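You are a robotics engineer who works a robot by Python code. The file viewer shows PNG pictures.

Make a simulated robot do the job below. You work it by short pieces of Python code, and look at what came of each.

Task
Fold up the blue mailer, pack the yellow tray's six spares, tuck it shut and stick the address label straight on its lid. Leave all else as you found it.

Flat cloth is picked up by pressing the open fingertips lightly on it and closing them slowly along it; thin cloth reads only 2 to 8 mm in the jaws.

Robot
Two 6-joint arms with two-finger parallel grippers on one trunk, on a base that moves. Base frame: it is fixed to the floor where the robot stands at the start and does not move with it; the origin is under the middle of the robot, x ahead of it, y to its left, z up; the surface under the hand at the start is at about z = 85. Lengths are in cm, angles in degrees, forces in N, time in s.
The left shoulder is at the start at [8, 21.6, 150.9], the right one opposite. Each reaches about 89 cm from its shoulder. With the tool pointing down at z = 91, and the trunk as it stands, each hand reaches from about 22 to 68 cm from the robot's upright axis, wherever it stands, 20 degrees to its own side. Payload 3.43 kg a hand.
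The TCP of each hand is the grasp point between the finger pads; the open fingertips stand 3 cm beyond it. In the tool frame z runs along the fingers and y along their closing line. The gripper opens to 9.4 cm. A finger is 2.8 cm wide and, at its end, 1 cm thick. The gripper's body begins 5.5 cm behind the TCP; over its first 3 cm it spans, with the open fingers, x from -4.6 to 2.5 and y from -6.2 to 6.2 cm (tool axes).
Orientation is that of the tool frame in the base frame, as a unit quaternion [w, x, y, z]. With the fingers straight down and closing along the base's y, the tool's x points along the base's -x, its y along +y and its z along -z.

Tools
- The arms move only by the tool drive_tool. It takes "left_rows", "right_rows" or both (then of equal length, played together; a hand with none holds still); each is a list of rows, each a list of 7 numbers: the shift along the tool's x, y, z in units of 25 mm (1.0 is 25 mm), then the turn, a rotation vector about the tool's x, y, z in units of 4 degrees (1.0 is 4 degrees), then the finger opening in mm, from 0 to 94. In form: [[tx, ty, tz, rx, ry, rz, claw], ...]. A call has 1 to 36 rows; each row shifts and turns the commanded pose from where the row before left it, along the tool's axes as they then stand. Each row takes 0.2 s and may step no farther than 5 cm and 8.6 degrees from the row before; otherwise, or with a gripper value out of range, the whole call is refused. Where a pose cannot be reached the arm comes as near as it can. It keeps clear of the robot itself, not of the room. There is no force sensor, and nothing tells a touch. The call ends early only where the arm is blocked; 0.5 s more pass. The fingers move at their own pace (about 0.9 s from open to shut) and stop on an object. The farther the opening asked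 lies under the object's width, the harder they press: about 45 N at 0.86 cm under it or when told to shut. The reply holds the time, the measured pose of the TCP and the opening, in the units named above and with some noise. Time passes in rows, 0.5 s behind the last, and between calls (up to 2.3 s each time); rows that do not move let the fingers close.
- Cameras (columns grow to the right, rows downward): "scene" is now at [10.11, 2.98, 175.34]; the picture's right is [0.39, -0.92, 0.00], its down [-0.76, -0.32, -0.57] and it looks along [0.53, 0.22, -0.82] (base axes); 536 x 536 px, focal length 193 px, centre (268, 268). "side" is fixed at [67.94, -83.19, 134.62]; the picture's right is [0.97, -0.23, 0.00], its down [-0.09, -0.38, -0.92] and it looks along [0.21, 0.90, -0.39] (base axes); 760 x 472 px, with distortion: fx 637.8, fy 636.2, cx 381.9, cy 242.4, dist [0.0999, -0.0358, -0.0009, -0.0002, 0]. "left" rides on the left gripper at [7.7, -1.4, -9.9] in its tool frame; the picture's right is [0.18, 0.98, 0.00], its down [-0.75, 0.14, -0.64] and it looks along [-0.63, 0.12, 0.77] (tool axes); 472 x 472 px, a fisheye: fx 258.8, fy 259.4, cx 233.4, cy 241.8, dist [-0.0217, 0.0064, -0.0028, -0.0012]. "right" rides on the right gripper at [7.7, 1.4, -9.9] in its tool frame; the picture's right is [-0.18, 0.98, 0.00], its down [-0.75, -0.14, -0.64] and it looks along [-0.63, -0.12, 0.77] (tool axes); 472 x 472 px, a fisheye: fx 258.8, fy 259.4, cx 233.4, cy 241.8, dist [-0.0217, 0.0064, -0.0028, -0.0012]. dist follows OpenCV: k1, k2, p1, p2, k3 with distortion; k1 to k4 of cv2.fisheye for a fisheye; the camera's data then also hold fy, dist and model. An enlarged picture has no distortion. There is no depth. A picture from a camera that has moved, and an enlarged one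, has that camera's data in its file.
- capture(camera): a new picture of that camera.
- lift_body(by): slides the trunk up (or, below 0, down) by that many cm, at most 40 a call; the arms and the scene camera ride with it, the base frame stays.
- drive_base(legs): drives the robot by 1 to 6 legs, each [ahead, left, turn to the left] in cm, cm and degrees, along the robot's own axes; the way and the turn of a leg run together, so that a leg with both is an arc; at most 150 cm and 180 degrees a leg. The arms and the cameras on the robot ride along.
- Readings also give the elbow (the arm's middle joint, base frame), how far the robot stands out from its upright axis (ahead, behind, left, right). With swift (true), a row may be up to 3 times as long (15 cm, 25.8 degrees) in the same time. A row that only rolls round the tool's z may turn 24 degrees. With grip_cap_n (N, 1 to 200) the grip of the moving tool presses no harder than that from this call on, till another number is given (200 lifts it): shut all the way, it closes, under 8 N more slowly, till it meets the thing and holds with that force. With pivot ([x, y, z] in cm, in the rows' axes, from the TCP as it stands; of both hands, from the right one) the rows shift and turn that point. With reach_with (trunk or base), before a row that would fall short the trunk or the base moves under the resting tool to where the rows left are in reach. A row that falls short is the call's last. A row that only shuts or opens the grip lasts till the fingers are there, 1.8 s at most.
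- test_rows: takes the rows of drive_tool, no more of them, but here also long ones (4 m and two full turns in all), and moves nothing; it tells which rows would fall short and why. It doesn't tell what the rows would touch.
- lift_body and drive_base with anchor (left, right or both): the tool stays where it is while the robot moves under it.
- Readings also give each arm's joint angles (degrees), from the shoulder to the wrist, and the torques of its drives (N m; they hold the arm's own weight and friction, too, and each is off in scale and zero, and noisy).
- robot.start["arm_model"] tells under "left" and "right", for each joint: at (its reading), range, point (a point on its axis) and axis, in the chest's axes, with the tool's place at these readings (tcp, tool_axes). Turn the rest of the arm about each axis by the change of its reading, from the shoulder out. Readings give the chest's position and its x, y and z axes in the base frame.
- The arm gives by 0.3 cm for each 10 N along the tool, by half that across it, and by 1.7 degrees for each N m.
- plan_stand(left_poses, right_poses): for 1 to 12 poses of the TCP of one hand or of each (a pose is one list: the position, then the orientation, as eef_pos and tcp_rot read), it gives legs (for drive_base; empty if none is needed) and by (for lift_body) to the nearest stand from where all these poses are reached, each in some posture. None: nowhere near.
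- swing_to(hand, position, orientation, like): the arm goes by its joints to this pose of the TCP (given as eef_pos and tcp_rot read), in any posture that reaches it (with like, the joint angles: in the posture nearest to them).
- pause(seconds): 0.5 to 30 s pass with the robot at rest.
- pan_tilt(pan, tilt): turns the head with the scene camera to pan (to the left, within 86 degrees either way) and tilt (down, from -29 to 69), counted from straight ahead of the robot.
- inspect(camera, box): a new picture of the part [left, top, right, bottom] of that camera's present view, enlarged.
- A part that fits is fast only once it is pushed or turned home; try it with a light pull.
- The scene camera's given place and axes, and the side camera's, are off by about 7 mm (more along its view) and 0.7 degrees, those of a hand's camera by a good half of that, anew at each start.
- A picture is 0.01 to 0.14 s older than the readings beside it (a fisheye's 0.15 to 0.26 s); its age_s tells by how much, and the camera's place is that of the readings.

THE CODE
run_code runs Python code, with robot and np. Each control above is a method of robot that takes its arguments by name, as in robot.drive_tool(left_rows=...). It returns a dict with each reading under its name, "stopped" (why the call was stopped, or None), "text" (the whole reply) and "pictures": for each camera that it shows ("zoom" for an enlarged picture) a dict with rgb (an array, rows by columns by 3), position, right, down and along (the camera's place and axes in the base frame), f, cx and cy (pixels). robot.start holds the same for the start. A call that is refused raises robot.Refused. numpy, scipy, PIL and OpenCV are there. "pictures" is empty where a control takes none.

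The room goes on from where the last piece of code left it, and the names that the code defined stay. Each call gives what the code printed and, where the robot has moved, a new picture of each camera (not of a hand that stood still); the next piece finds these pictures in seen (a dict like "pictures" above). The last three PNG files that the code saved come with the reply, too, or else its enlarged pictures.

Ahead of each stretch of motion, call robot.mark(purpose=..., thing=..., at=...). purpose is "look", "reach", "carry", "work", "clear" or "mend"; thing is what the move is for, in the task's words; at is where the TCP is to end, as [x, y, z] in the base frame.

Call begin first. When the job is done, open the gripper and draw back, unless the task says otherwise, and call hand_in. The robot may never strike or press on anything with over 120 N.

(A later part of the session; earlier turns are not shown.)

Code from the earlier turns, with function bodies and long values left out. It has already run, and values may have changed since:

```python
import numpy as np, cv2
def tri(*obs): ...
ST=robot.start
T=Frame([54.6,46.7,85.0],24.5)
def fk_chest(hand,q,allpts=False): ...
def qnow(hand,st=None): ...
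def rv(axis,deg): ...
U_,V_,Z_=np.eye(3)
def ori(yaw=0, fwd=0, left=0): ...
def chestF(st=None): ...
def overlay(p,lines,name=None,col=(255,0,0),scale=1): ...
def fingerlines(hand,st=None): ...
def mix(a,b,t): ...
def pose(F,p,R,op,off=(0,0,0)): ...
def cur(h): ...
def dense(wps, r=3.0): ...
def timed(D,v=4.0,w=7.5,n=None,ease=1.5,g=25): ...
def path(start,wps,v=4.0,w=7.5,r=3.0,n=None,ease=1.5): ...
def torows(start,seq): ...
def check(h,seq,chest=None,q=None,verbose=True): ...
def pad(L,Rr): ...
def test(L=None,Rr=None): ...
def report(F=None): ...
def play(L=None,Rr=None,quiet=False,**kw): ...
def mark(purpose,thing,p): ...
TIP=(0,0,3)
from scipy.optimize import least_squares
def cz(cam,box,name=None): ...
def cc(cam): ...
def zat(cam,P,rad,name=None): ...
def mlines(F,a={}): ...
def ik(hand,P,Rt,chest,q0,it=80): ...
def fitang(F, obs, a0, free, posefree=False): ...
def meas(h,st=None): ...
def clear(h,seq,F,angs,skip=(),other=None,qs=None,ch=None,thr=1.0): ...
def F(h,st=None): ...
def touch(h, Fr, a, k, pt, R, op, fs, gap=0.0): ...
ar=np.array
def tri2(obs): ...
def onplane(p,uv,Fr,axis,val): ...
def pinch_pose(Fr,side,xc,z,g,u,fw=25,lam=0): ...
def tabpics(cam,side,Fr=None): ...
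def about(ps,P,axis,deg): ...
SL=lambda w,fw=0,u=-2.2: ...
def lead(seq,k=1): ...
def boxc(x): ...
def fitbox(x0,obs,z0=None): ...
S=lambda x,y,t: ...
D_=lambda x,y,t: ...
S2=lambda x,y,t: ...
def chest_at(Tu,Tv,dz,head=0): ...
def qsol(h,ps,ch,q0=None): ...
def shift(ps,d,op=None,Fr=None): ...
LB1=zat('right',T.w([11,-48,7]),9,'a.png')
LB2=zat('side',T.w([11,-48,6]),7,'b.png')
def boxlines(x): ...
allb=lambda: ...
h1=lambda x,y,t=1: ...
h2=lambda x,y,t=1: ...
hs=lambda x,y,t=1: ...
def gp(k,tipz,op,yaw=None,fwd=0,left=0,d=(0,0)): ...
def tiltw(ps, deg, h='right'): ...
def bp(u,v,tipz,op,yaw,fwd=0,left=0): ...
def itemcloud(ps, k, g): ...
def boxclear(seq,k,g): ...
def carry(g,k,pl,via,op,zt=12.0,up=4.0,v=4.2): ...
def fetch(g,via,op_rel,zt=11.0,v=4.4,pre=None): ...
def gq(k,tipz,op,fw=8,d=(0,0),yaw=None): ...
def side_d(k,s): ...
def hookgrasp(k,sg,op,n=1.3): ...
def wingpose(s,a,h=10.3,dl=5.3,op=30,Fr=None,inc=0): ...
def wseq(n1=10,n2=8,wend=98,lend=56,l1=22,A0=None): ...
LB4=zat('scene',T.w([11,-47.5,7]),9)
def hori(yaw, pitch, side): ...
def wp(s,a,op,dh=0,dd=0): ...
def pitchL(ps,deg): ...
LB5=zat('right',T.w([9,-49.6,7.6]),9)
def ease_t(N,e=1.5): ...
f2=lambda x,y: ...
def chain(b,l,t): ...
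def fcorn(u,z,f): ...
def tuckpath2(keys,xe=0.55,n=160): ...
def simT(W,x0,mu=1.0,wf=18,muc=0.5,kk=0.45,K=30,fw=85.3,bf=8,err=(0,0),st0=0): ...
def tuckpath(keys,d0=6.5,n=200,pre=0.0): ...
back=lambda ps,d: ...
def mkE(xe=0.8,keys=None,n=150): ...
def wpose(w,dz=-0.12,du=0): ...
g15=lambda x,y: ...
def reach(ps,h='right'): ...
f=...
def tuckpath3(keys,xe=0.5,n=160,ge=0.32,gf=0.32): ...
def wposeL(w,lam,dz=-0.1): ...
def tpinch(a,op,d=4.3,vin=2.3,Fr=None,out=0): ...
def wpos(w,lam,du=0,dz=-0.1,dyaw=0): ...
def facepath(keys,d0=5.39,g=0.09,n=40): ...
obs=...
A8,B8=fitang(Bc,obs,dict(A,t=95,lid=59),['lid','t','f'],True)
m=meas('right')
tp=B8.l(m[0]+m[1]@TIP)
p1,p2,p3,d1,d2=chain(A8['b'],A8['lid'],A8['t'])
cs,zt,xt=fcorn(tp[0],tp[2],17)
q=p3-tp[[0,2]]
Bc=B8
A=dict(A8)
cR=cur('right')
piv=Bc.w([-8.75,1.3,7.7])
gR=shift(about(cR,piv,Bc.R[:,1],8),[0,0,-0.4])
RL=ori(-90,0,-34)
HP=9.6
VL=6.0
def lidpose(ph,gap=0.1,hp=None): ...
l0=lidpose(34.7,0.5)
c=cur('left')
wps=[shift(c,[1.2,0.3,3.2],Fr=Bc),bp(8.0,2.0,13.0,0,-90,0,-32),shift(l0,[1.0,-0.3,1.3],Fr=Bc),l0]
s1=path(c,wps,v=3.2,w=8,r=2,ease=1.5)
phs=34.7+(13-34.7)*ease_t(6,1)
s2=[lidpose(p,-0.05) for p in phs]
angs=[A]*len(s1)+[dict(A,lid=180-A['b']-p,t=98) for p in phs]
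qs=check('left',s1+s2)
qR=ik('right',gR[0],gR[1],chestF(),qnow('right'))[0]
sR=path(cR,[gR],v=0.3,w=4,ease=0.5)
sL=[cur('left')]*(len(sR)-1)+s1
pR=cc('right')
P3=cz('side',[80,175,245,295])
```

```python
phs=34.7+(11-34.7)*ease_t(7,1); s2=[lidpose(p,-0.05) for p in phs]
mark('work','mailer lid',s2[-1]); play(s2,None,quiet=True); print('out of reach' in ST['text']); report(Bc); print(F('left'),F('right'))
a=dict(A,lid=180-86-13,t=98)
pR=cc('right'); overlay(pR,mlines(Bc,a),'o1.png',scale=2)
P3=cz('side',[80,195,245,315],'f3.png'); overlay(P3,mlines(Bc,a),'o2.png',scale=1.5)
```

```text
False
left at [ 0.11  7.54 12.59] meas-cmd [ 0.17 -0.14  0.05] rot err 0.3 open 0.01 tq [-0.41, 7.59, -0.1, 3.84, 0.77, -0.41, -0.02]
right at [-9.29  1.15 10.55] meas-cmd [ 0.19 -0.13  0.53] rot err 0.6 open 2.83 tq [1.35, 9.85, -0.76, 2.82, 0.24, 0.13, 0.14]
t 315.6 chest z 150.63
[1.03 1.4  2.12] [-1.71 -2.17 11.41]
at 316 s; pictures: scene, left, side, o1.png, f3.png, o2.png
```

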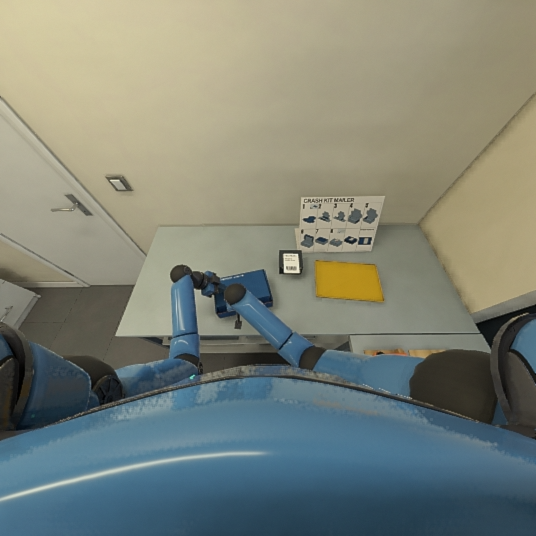

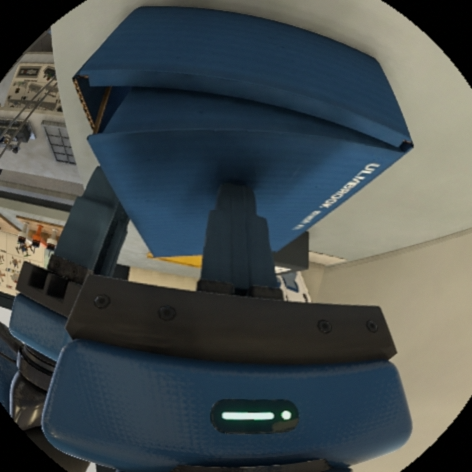

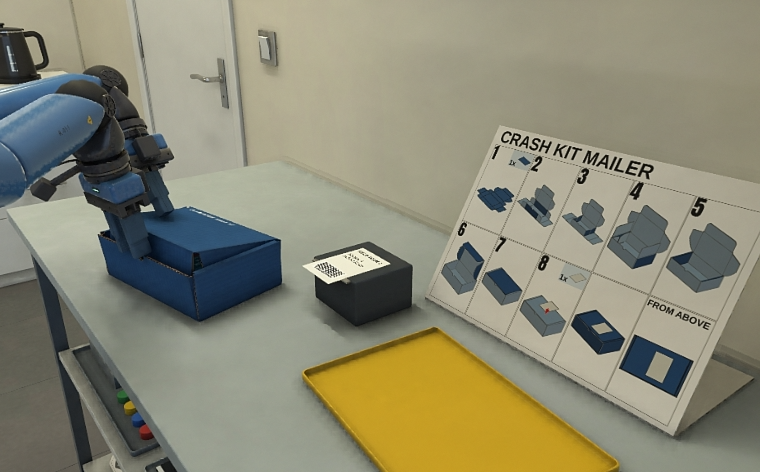

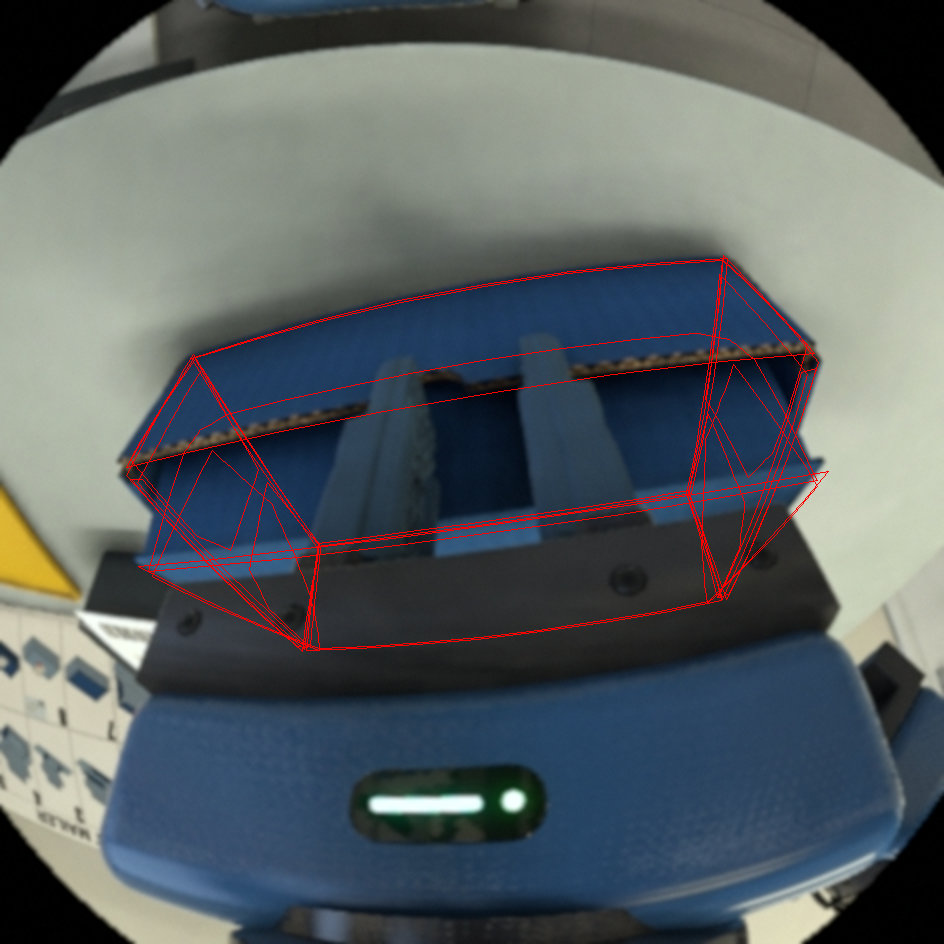

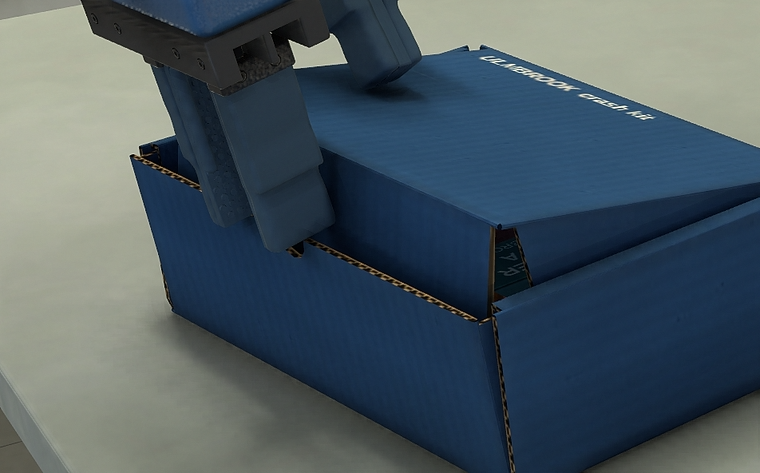

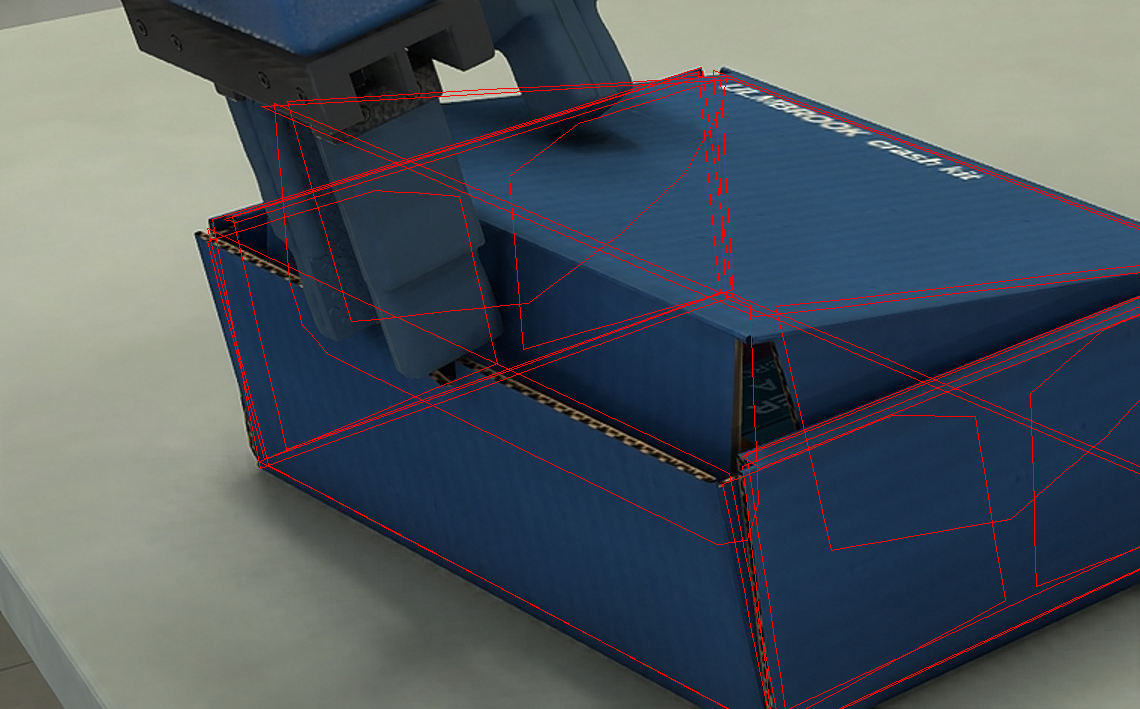

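```python
Z5=LB5
c5={'BR':(249,149),'FR':(434,156),'FL':(436,294),'BL':(306,298)}
ob={'BR':[(LB1,f(208,271)),(LB2,f(889,337)),(LB4,f2(916,352))],'FR':[(LB1,f(536,197)),(LB2,f(386,499)),(LB4,f2(971,926))],'FL':[(LB1,f(650,447)),(LB2,f(177,352)),(LB4,f2(483,922))],'BL':[(LB1,f(358,481)),(LB2,f(665,209)),(LB4,f2(459,350))]} if False else None
g15=lambda x,y:(ar([x,y])+0.5)/1.5-0.5
ob={'BR':[(LB1,g15(208,271)),(LB2,g15(889,337)),(LB4,f2(916,352))],'FR':[(LB1,g15(536,197)),(LB2,g15(386,499)),(LB4,f2(971,926))],'FL':[(LB1,g15(650,447)),(LB2,g15(177,352)),(LB4,f2(483,922))],'BL':[(LB1,g15(358,481)),(LB2,g15(665,209)),(LB4,f2(459,350))]}
LC={}
for k,o in ob.items():
    X,res=tri(*(o+[(LB5,np.array(c5[k],float))])); LC[k]=T.l(X); print(k,LC[k],res)
def rows_to(h,start,poses,v=12,w=22): 
    s=path(start,poses,v=v,w=w,r=0,ease=0.01); return s
for yaw in (0,20,35):
    pk=pose(T,[4.7,-49.65,7.62],hori(yaw,0,-1),20,TIP); plc=pose(Bc,[-3.4,0,9.7],hori(yaw,10,-1),0,TIP)
    via=pose(T,[-10,-46,11],mix(cur('right'),pk,0.5)[1].T.T if False else T.R.T@mix(cur('right'),pk,0.5)[1],20,TIP)
    s=rows_to('right',cur('right'),[shift(cur('right'),[-3,0,2]),via,shift(pk,[-4,0,0]),pk,shift(pk,[-2,0,5]),shift(plc,[0,0,3]),plc])
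    qs=check('right',dense([cur('right')]+s,0),verbose=True)
    print(yaw,len(s),robot.test_rows(right_rows=torows(cur('right'),s))['text'][:300])
```

```text
BR [ 14.65 -53.58   7.66] [0.12, 0.11, 0.17, 0.12]
FR [  3.28 -53.33   7.51] [0.1, 0.09, 0.16, 0.13]
FL [  3.5  -45.74   7.51] [0.06, 0.1, 0.16, 0.14]
BL [ 14.84 -45.99   7.64] [0.1, 0.09, 0.16, 0.16]
right rows 73 ik err 0.01 margin 13 jump 7 lowest(elbow/wrist/cam) 3.2 q end [-61.  -1.  69. -97. -47.  21.]
0 9 right hand would fall short: row 9 (row 9: the arm would meet the robot's body; short by 0.7 cm and 0.0 degrees; no clear posture reaches the last pose from here; it does with the base 0.0 cm ahead and 10.0 to the left; it does with the tool turned by [-9.0, 12.0, 0.0] degrees about the base axes; w
right rows 73 ik err 17.18 margin 0 jump 19 lowest(elbow/wrist/cam) 0.1 q end [ -47.   -7.   76. -129.  -18.   43.]
20 9 right hand would fall short: row 6, 7, 8 (row 6: joint 4 at its end (1 is at the shoulder); short by 6.1 cm and 17.0 degrees; another posture of the arm reaches the last pose; with reach_with the robot looks for a place from which the rows are in reach)
right rows 81 ik err 0.06 margin 25 jump 91 lowest(elbow/wrist/cam) 3.4 q end [-34.  -7.  76. -51.  18. -43.]
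35 10 right hand would fall short: row 5, 6, 7, 8, 9, 10 (row 5: the arm can't take that pose from this posture; short by 1.2 cm and 6.0 degrees; another posture of the arm reaches the last pose; with reach_with the robot looks for a place from which the rows are in reach)
at 316 s; pictures: scene, side
```

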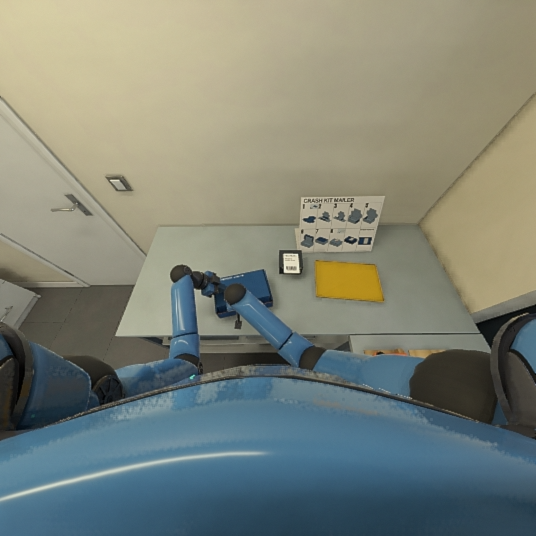

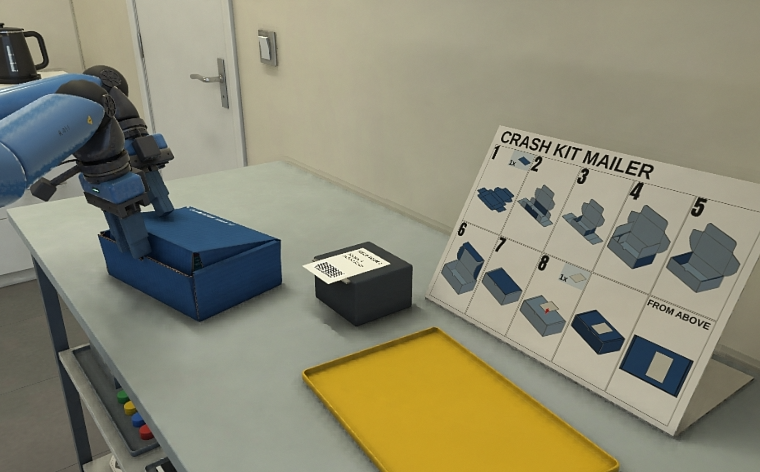

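```python
def fkpose(h,q,op,ch=None):
    ch=ch or chestF(); p,R=fk_chest(h,q)[:2]; return (ch.w(p),ch.R@R,float(op))
def jpath(h,q0,q1,op,n=24): return [fkpose(h,q0+(q1-q0)*t,op) for t in np.linspace(0,1,n)[1:]]
print(Bc.l(fkpose('right',qnow('right'),0)[0]),Bc.l(meas('right')[0]))
LYAW=np.degrees(np.arctan2(*( (LC['BR']+LC['BL']-LC['FR']-LC['FL'])[[1,0]]))); LF=(LC['FR']+LC['FL'])/2; print(LYAW,LF)
def labpose(Fr,front,yawL,pitch,yaw,ov=1.45,op=20,dz=0):
    # label's near-edge centre at 'front', heading yawL, tilted by pitch about its short axis; tool yawed by yaw against it
    Rl=rv(Z_,yawL)@rv(V_,pitch); return pose(Fr,np.array(front)+Rl@ar([ov,0,dz]),Rl@hori(yaw,0,-1),op,TIP)
for yaw in (10,14,18):
    pk=labpose(T,[LF[0],LF[1],7.55],LYAW,0,yaw); pg=(pk[0]-pk[1][:,2]*4.5,pk[1],20.)
    plc=labpose(Bc,[-4.85,0,10.0],0,10,yaw,op=0)
    w0=shift(cur('right'),[-3.2,-1.5,2.2],Fr=Bc)
    qa=ik('right',w0[0],w0[1],chestF(),qnow('right'))[0]; qb,e,mm=ik('right',pg[0],pg[1],chestF(),ar([-12,0,60,10,35,-100.]),200)
    J=jpath('right',qa,qb,20,14)
    s=[w0]+J+[pk,shift(pk,[-2,0,5]),mix(shift(pk,[-2,0,5]),shift(plc,[0,0,3]),0.5),shift(plc,[0,0,3]),plc,(plc[0]-plc[1][:,2]*3.5,plc[1],8.)]
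    qs=check('right',dense([cur('right')]+s,0)); print(qb.round(0))
    print(yaw,len(s),robot.test_rows(right_rows=torows(cur('right'),s))['text'][:250])
for ps in J: print(T.l(ps[0]+ps[1]@TIP).round(1),end=' ')
```

```text
[-9.43  1.36 10.58] [-9.29  1.15 10.55]
-1.2631011624458293 [  3.39 -49.54   7.51]
right rows 161 ik err 0.05 margin 8 jump 14 lowest(elbow/wrist/cam) 1.6 q end [ -59.  -10.   79.   78.   36. -156.]
[-11.  -4.  57.   4.  36. -94.]
10 20 every row is in reach
right rows 161 ik err 0.04 margin 11 jump 12 lowest(elbow/wrist/cam) 1.9 q end [ -55.  -11.   80.   71.   29. -152.]
[ -7.  -3.  57. -10.  37. -82.]
14 20 every row is in reach
right rows 161 ik err 0.02 margin 18 jump 9 lowest(elbow/wrist/cam) 2.2 q end [ -51.  -12.   81.   61.   22. -143.]
[ -2.  -3.  57. -23.  39. -71.]
18 20 every row is in reach
[-14. -29.   8.] [-10.3 -30.    6.7] [ -7.  -31.4   5.7] [ -3.9 -33.2   5. ] [ -1.3 -35.1   4.6] [  0.7 -37.2   4.4] [  2.3 -39.3   4.4] [  3.4 -41.5   4.6] [  3.9 -43.7   4.9] [  3.8 -45.7   5.4] [  3.2 -47.6   6. ] [  2.1 -49.3   6.7] [  0.5 -50.9   7.5]
at 316 s; pictures: scene, side
```

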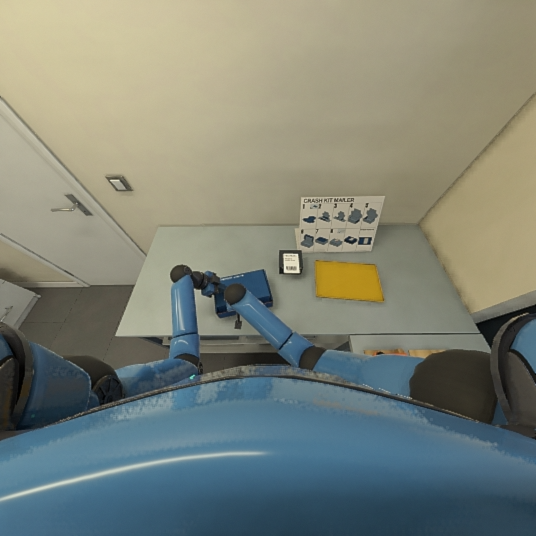

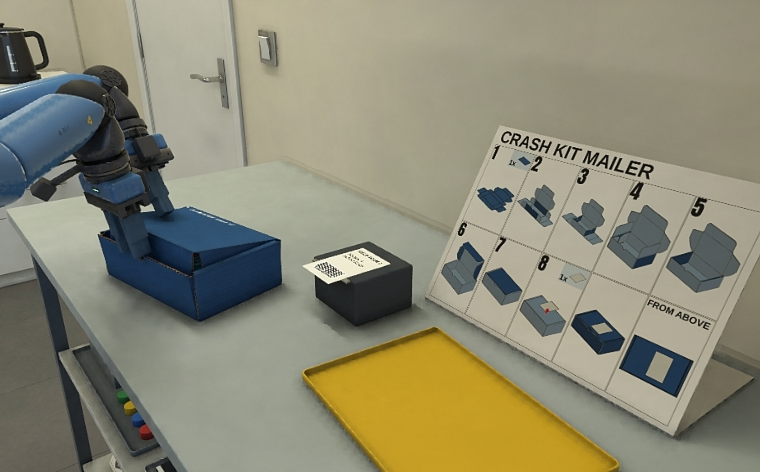

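```python
YG=12
pk=labpose(T,[LF[0],LF[1],7.55],LYAW,0,YG); pg=(pk[0]-pk[1][:,2]*4.6,pk[1],20.)
w0=shift(shift(cur('right'),[-0.1,0,1.0],Fr=Bc),[-2.6,-0.8,1.2],Fr=Bc)
qa=ik('right',w0[0],w0[1],chestF(),qnow('right'))[0]; qb,e,mm=ik('right',pg[0],pg[1],chestF(),ar([-12,0,60,10,35,-100.]),200)
from scipy.interpolate import CubicSpline
tipw=lambda ps:ps[0]+ps[1]@TIP
K=[T.l(tipw(w0)),[-16.8,-38,12.0],[-13.5,-48,12.2],[-7.0,-52,10.0],T.l(tipw(pg))]
cs_=CubicSpline([0,0.25,0.5,0.75,1],np.array(K,float),bc_type='natural')
J=[]; q=qa.copy(); QJ=[]
for t in np.linspace(0,1,41)[1:]:
    w=qa[3:]+(qb[3:]-qa[3:])*ar([t,t,1-(1-t)**1.35])
    sol=least_squares(lambda x:tipw(fkpose('right',np.r_[x,w],0))-T.w(cs_(t)),q[:3]); q=np.r_[sol.x,w]; J.append(fkpose('right',q,20)); QJ.append(q)
up=shift(cur('right'),[-0.15,0,0.9],Fr=Bc)
sR=timed(dense([cur('right'),up,w0],0.8)+J,v=3.6,w=8.0,ease=1.5); sR=[(p,R,28. if i<4 else 20.) for i,(p,R,o) in enumerate(sR)]
qs=check('right',sR); print(len(sR))
for ps,q in zip(sR,qs): print(T.l(tipw(ps)).round(1),q.round(0))
phs=11+(-3-11)*ease_t(5,1); s2=[cur('left')]*2+[lidpose(p,-0.05) for p in phs]
Ac=dict(A,lid=180-86-11,t=90)
clear('right',sR[1:],Bc,Ac,qs=qs[1:],other=([s2[-1]],[qnow('left')]),thr=2.0)
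L_,R_=pad(s2,sR); print(robot.test_rows(left_rows=torows(cur('left'),L_),right_rows=torows(cur('right'),R_))['text'])
```

```text
right rows 19 ik err 0.01 margin 22 jump 12 lowest(elbow/wrist/cam) 2.6 q end [ -9.  -4.  58.  -3.  36. -88.]
19
[-15.5 -26.4   8.4] [-48.  11.  88.  -5. -91.  35.]
[-17.6 -27.8   9.6] [-49.   6.  95.  -5. -93.  35.]
[-17.5 -29.5  10.1] [-47.   1. 102.  -5. -88.  28.]
[-17.4 -31.3  10.6] [-46.  -5. 108.  -5. -82.  21.]
[-17.3 -33.3  11.1] [-43. -10. 112.  -5. -76.  13.]
[-17.1 -35.5  11.6] [-40. -15. 115.  -5. -69.   5.]
[-16.8 -38.   12. ] [-37. -20. 118.  -5. -62.  -4.]
[-16.3 -40.6  12.3] [-33. -24. 119.  -5. -54. -13.]
[-15.6 -43.3  12.4] [-28. -27. 119.  -4. -46. -22.]
[-14.7 -45.8  12.4] [-23. -29. 117.  -4. -37. -31.]
[-13.6 -47.9  12.2] [-19. -30. 115.  -4. -29. -39.]
[-12.2 -49.6  11.8] [-16. -30. 111.  -4. -21. -47.]
[-10.7 -50.8  11.3] [-13. -28. 106.  -4. -13. -54.]
[ -9.  -51.6  10.7] [-11. -26. 100.  -4.  -5. -61.]
[ -7.2 -52.   10.1] [ -9. -23.  93.  -5.   3. -67.]
[ -5.2 -52.    9.4] [ -9. -19.  85.  -3.  11. -75.]
[ -3.1 -51.5   8.7] [ -9. -14.  76.  -3.  21. -81.]
[ -0.7 -50.8   7.9] [ -9.  -7.  63.  -3.  32. -86.]
[  0.3 -50.4   7.5] [ -9.  -4.  58.  -3.  36. -88.]
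right clearance {'bench': (2.2, 17), 'other hand': (6.5, 0)}
every row is in reach
at 316 s; pictures: scene, side
```

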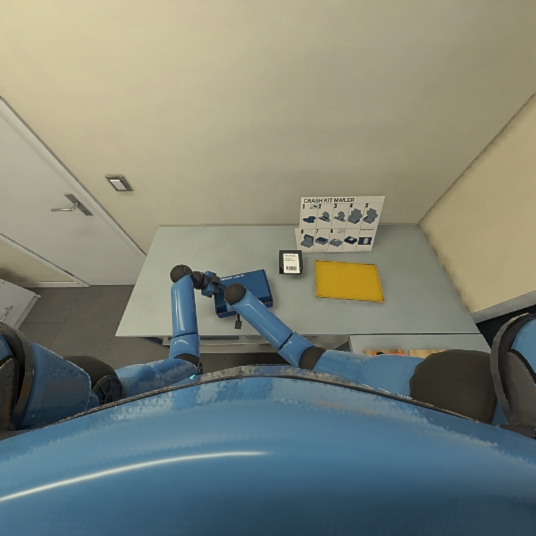

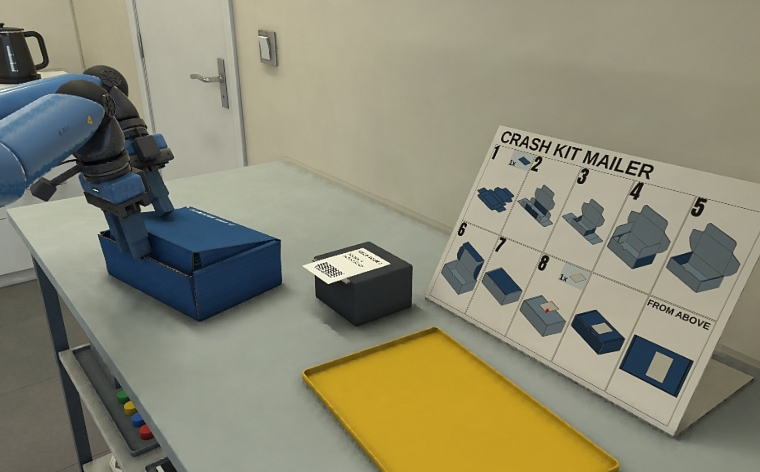

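```python
sR0=path(cur('right'),[up,w0],v=1.6,r=0.6,ease=1)
phs=11+(-3-11)*ease_t(5,1); s2=[cur('left')]*2+[lidpose(p,-0.05) for p in phs]; print(len(sR0))
mark('work','mailer lid',s2[-1]); play(s2,sR0,quiet=True); print('out of reach' in ST['text']); report(Bc); print(F('left'),F('right'))
a=dict(A,lid=180-86+1,t=84)
pR=cc('right'); overlay(pR,mlines(Bc,a),'o1.png',scale=2)
P3=cz('side',[85,205,295,335],'f3.png'); overlay(P3,mlines(Bc,a),'o2.png',scale=1.5)
```

```text
4
False
left at [-0.1   7.68 10.67] meas-cmd [0.27 0.   0.46] rot err 0.3 open 0.01 tq [0.48, 3.18, -0.02, 2.36, -1.11, -0.33, -0.13]
right at [-12.17   0.64  12.35] meas-cmd [0.01 0.15 0.13] rot err 0.4 open 2.83 tq [1.53, 11.79, -0.69, 6.22, -0.05, -0.2, 0.15]
t 317.5 chest z 150.64
[ 2.4  -2.18  9.34] [ 0.24  0.33 -0.09]
at 317 s; pictures: scene, right, left, side, o1.png, f3.png, o2.png
```

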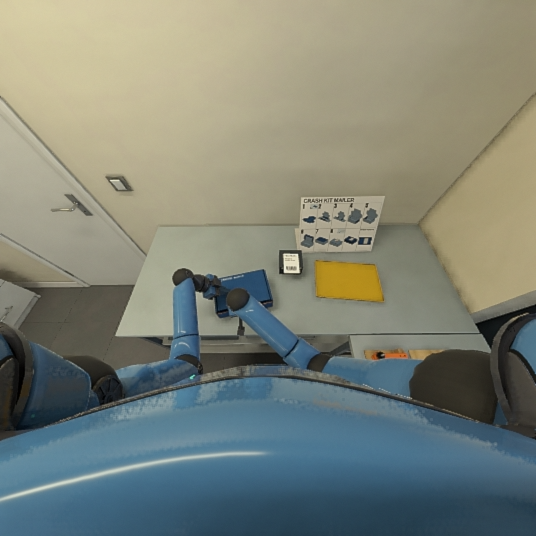

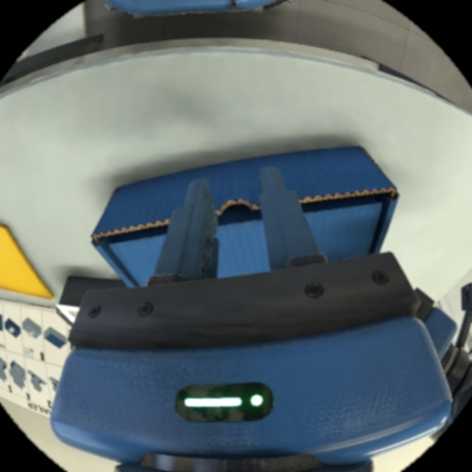

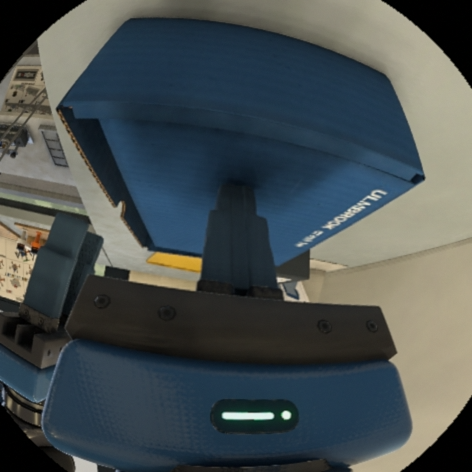

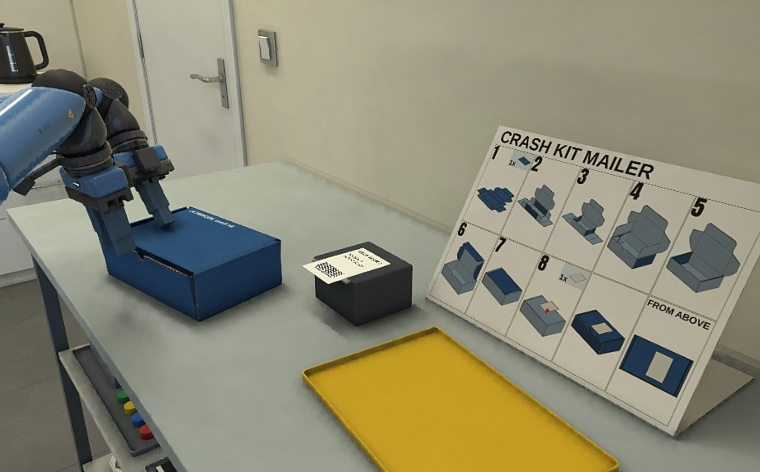

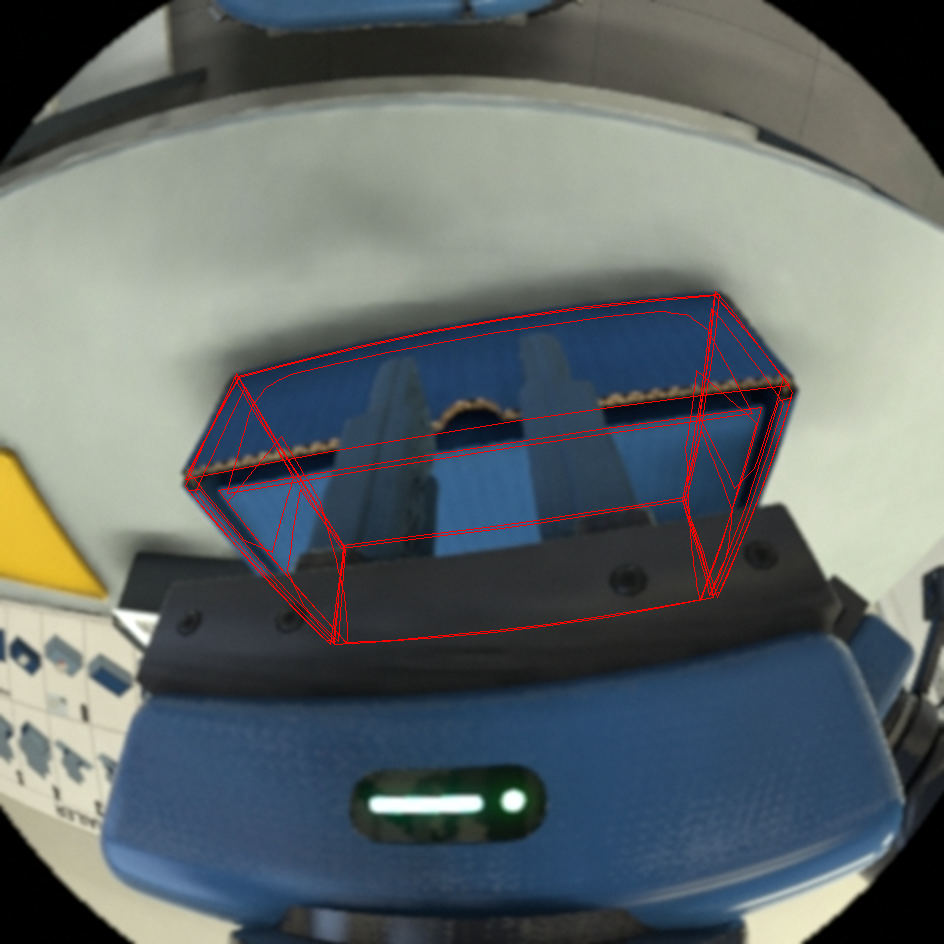

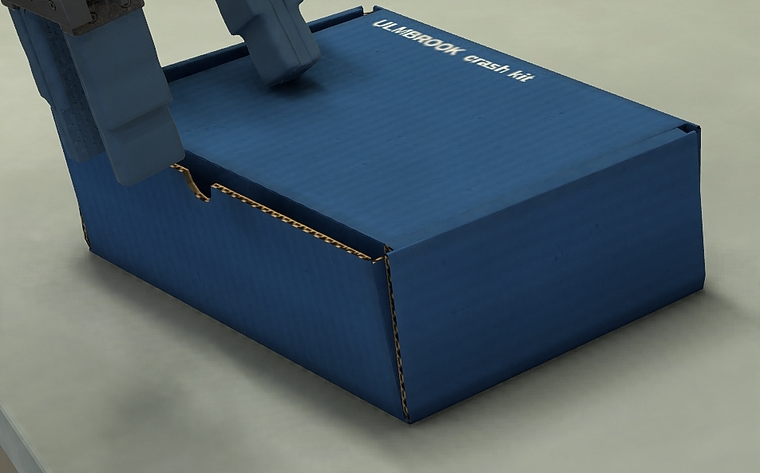

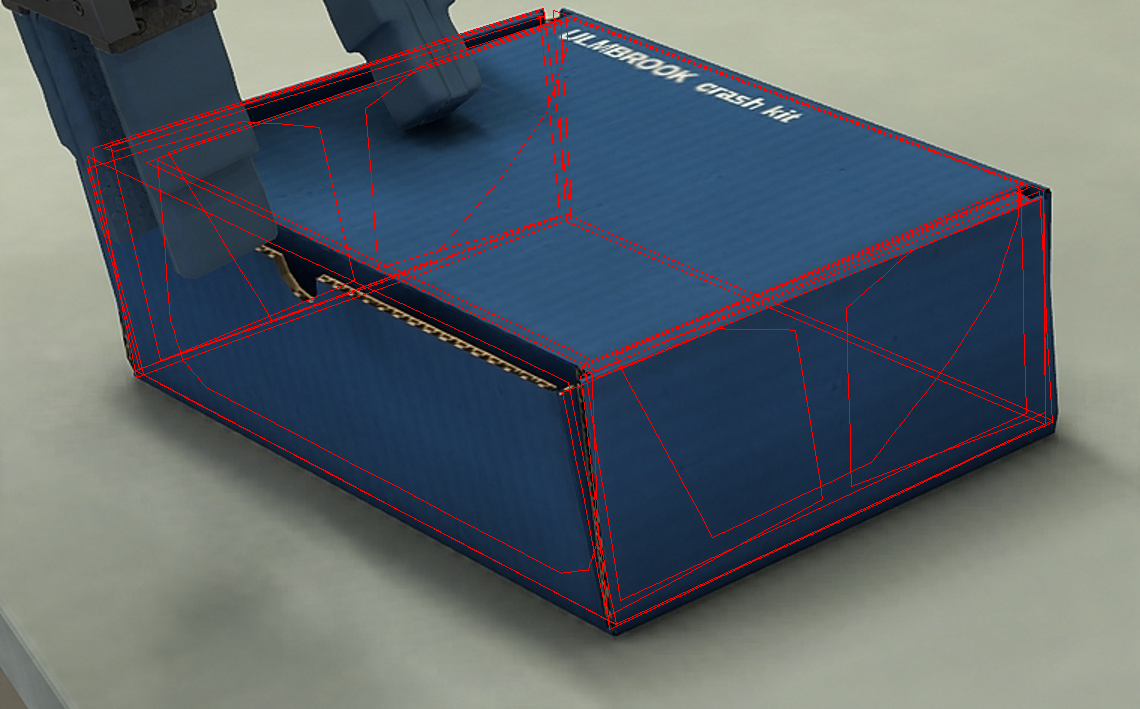

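```python
sR=timed([cur('right')]+J,v=3.6,w=8.0,ease=1.5); sR=[(p,R,28. if i<2 else 20.) for i,(p,R,o) in enumerate(sR)]
wait=bp(4.0,8.0,13.0,0,-90,0,-22)
sL=path(cur('left'),[shift(cur('left'),[0,0,2.5]),wait],v=1.6,w=4,r=1.2,ease=1.5)
qs=check('right',sR); ql=check('left',sL)
clear('right',sR,Bc,dict(A,lid=95,t=84),qs=qs,other=(sL,ql),thr=2.0)
L_,R_=pad(sL,sR); t=robot.test_rows(left_rows=torows(cur('left'),L_),right_rows=torows(cur('right'),R_))['text']; print(t)
if 'short' not in t:
    mark('reach','address label',pk); play(sL,sR,quiet=True); print('out of reach' in ST['text']); report(T); print(qnow('right'))
    LL=[T.w(ar([LC[k] for k in ('BR','FR','FL','BL','BR')]))]
    pR=cc('right'); overlay(pR,LL,'o1.png',scale=2)
    P3=cz('side',[85,205,295,335],'f3.png'); Z1=zat('side',T.w([3,-49.6,7.6]),5); overlay(Z1,LL+fingerlines('right'),'o2.png',scale=1.5)
```

```text
right rows 18 ik err 0.01 margin 23 jump 12 lowest(elbow/wrist/cam) 2.6 q end [ -9.  -4.  58.  -3.  36. -88.]
left rows 7 ik err 0.01 margin 13 jump 3 lowest(elbow/wrist/cam) 12.5 q end [  10.   11.   94.   23. -102.  -82.]
right clearance {'bench': (2.2, 17), 'other hand': (6.8, 0)}
every row is in reach
False
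left at [ -4.01 -15.53  16.19] meas-cmd [0.19 0.06 0.1 ] rot err 0.3 open 0.01 tq [0.17, 9.7, 0.17, 5.67, 0.56, 0.06, -0.06]
right at [ -2.66 -50.96   7.5 ] meas-cmd [-0.04  0.02 -0.05] rot err 0.2 open 2.02 tq [1.74, 7.61, -1.02, 5.61, 0.01, 0.84, 0.16]
t 322.2 chest z 150.73
[ -9.1  -4.   58.   -2.9  36.1 -87.6]
at 322 s; pictures: scene, right, left, side, o1.png, f3.png, o2.png
```

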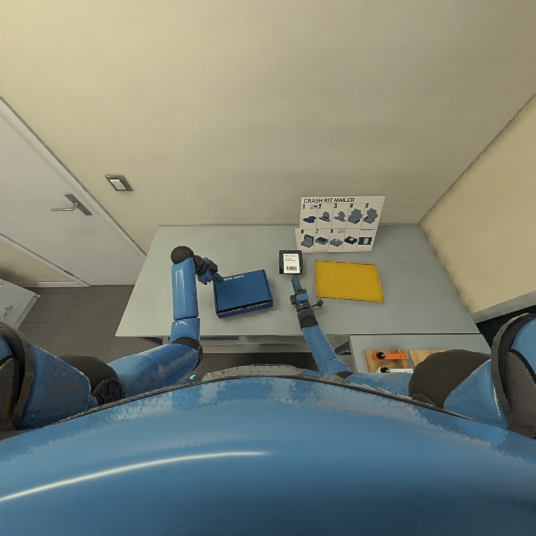

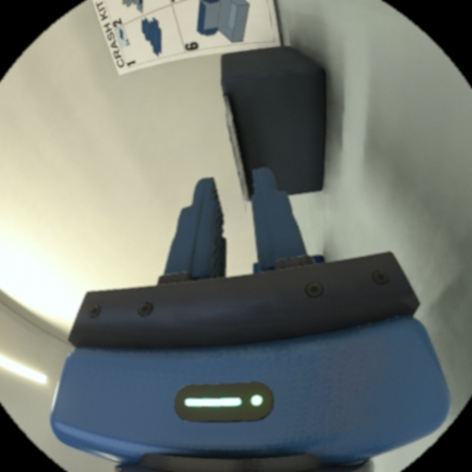

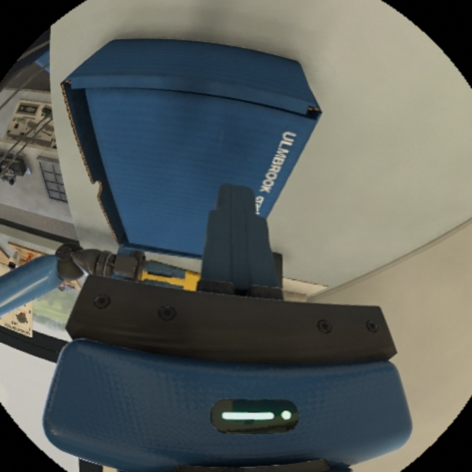

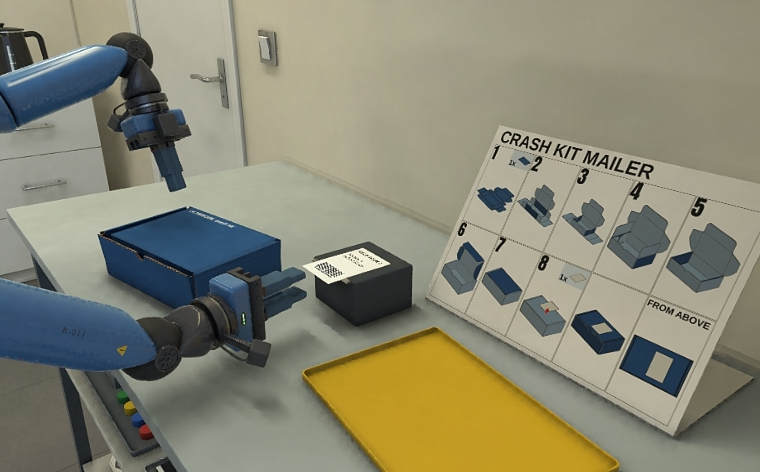

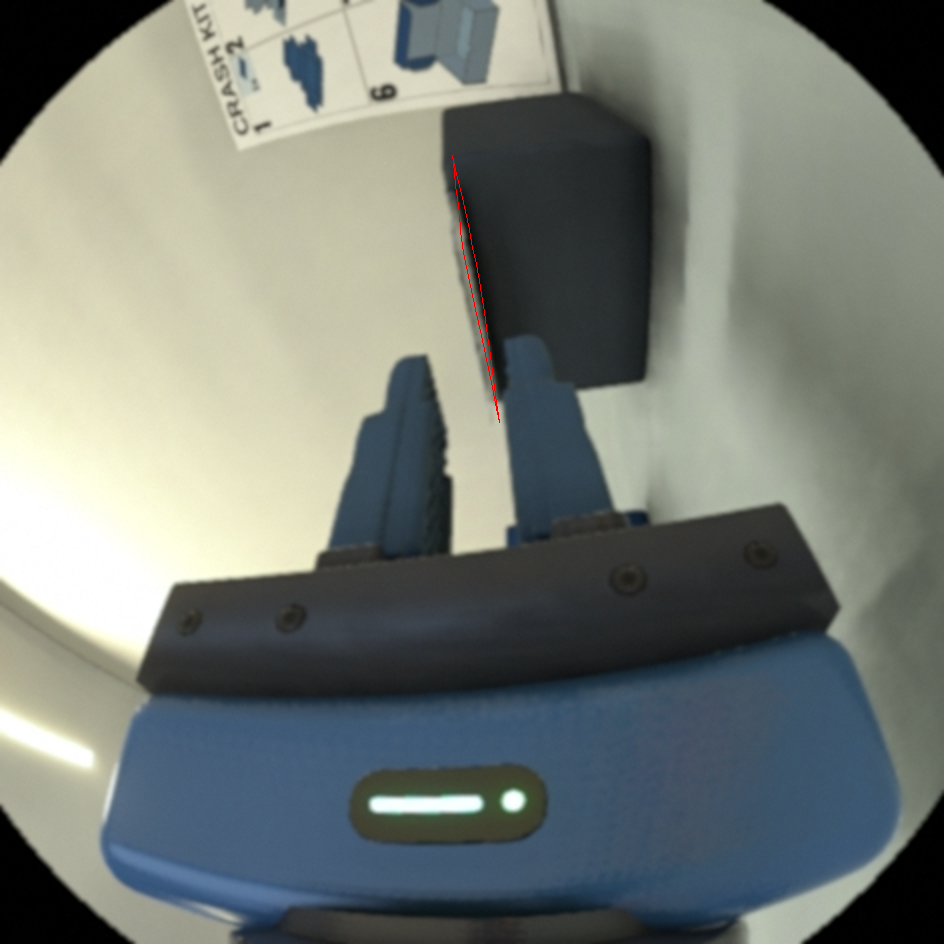

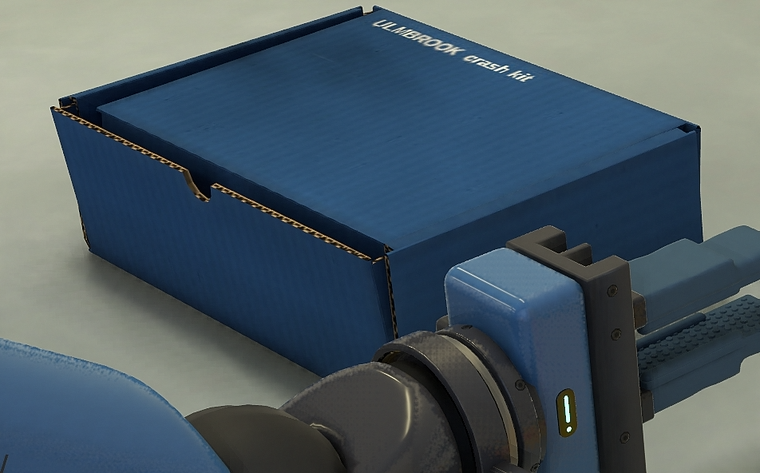

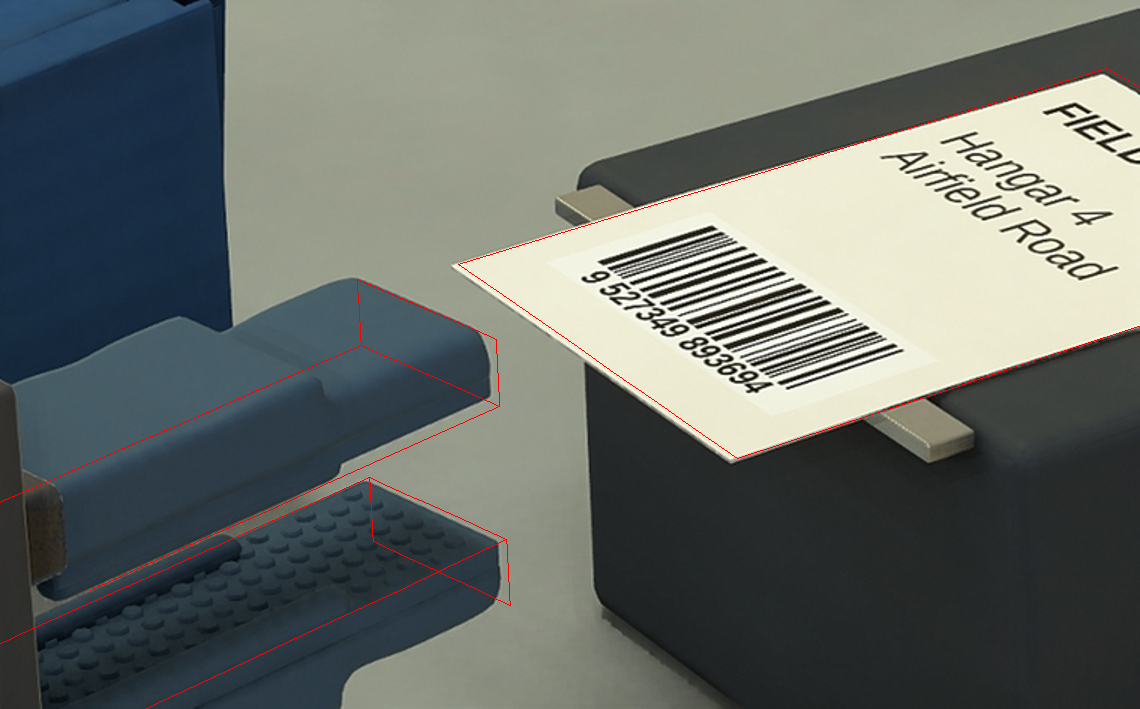

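```python
Zr=cz('right',[200,80,300,220]); overlay(Zr,LL,'o1.png',scale=2)
pk=labpose(T,[LF[0]-0.05,LF[1],7.66],LYAW,0,YG,ov=1.5)
s=path(cur('right'),[pk],v=2.0,ease=1)
t=robot.test_rows(right_rows=torows(cur('right'),s))['text']; print(t)
mark('reach','address label',pk); play(None,s,quiet=True); report(T)
Z1=zat('side',T.w([4,-49.6,7.6]),4); overlay(Z1,LL+fingerlines('right'),'o2.png',scale=1.5)
Zr=cz('right',[180,110,310,240]); overlay(Zr,LL,'o3.png',scale=2)
```

```text
every row is in reach
left at [ -4.   -15.53  16.19] meas-cmd [0.2  0.06 0.1 ] rot err 0.3 open 0.01 tq [0.56, 10.26, -0.02, 5.0, 0.66, 0.1, -0.07]
right at [  1.98 -50.01   7.8 ] meas-cmd [0.09 0.11 0.14] rot err 0.2 open 2.02 tq [1.57, 9.62, -0.9, 5.75, 0.05, 0.8, 0.14]
t 323.6 chest z 150.73
at 324 s; pictures: scene, right, side, o1.png, o2.png, o3.png
```

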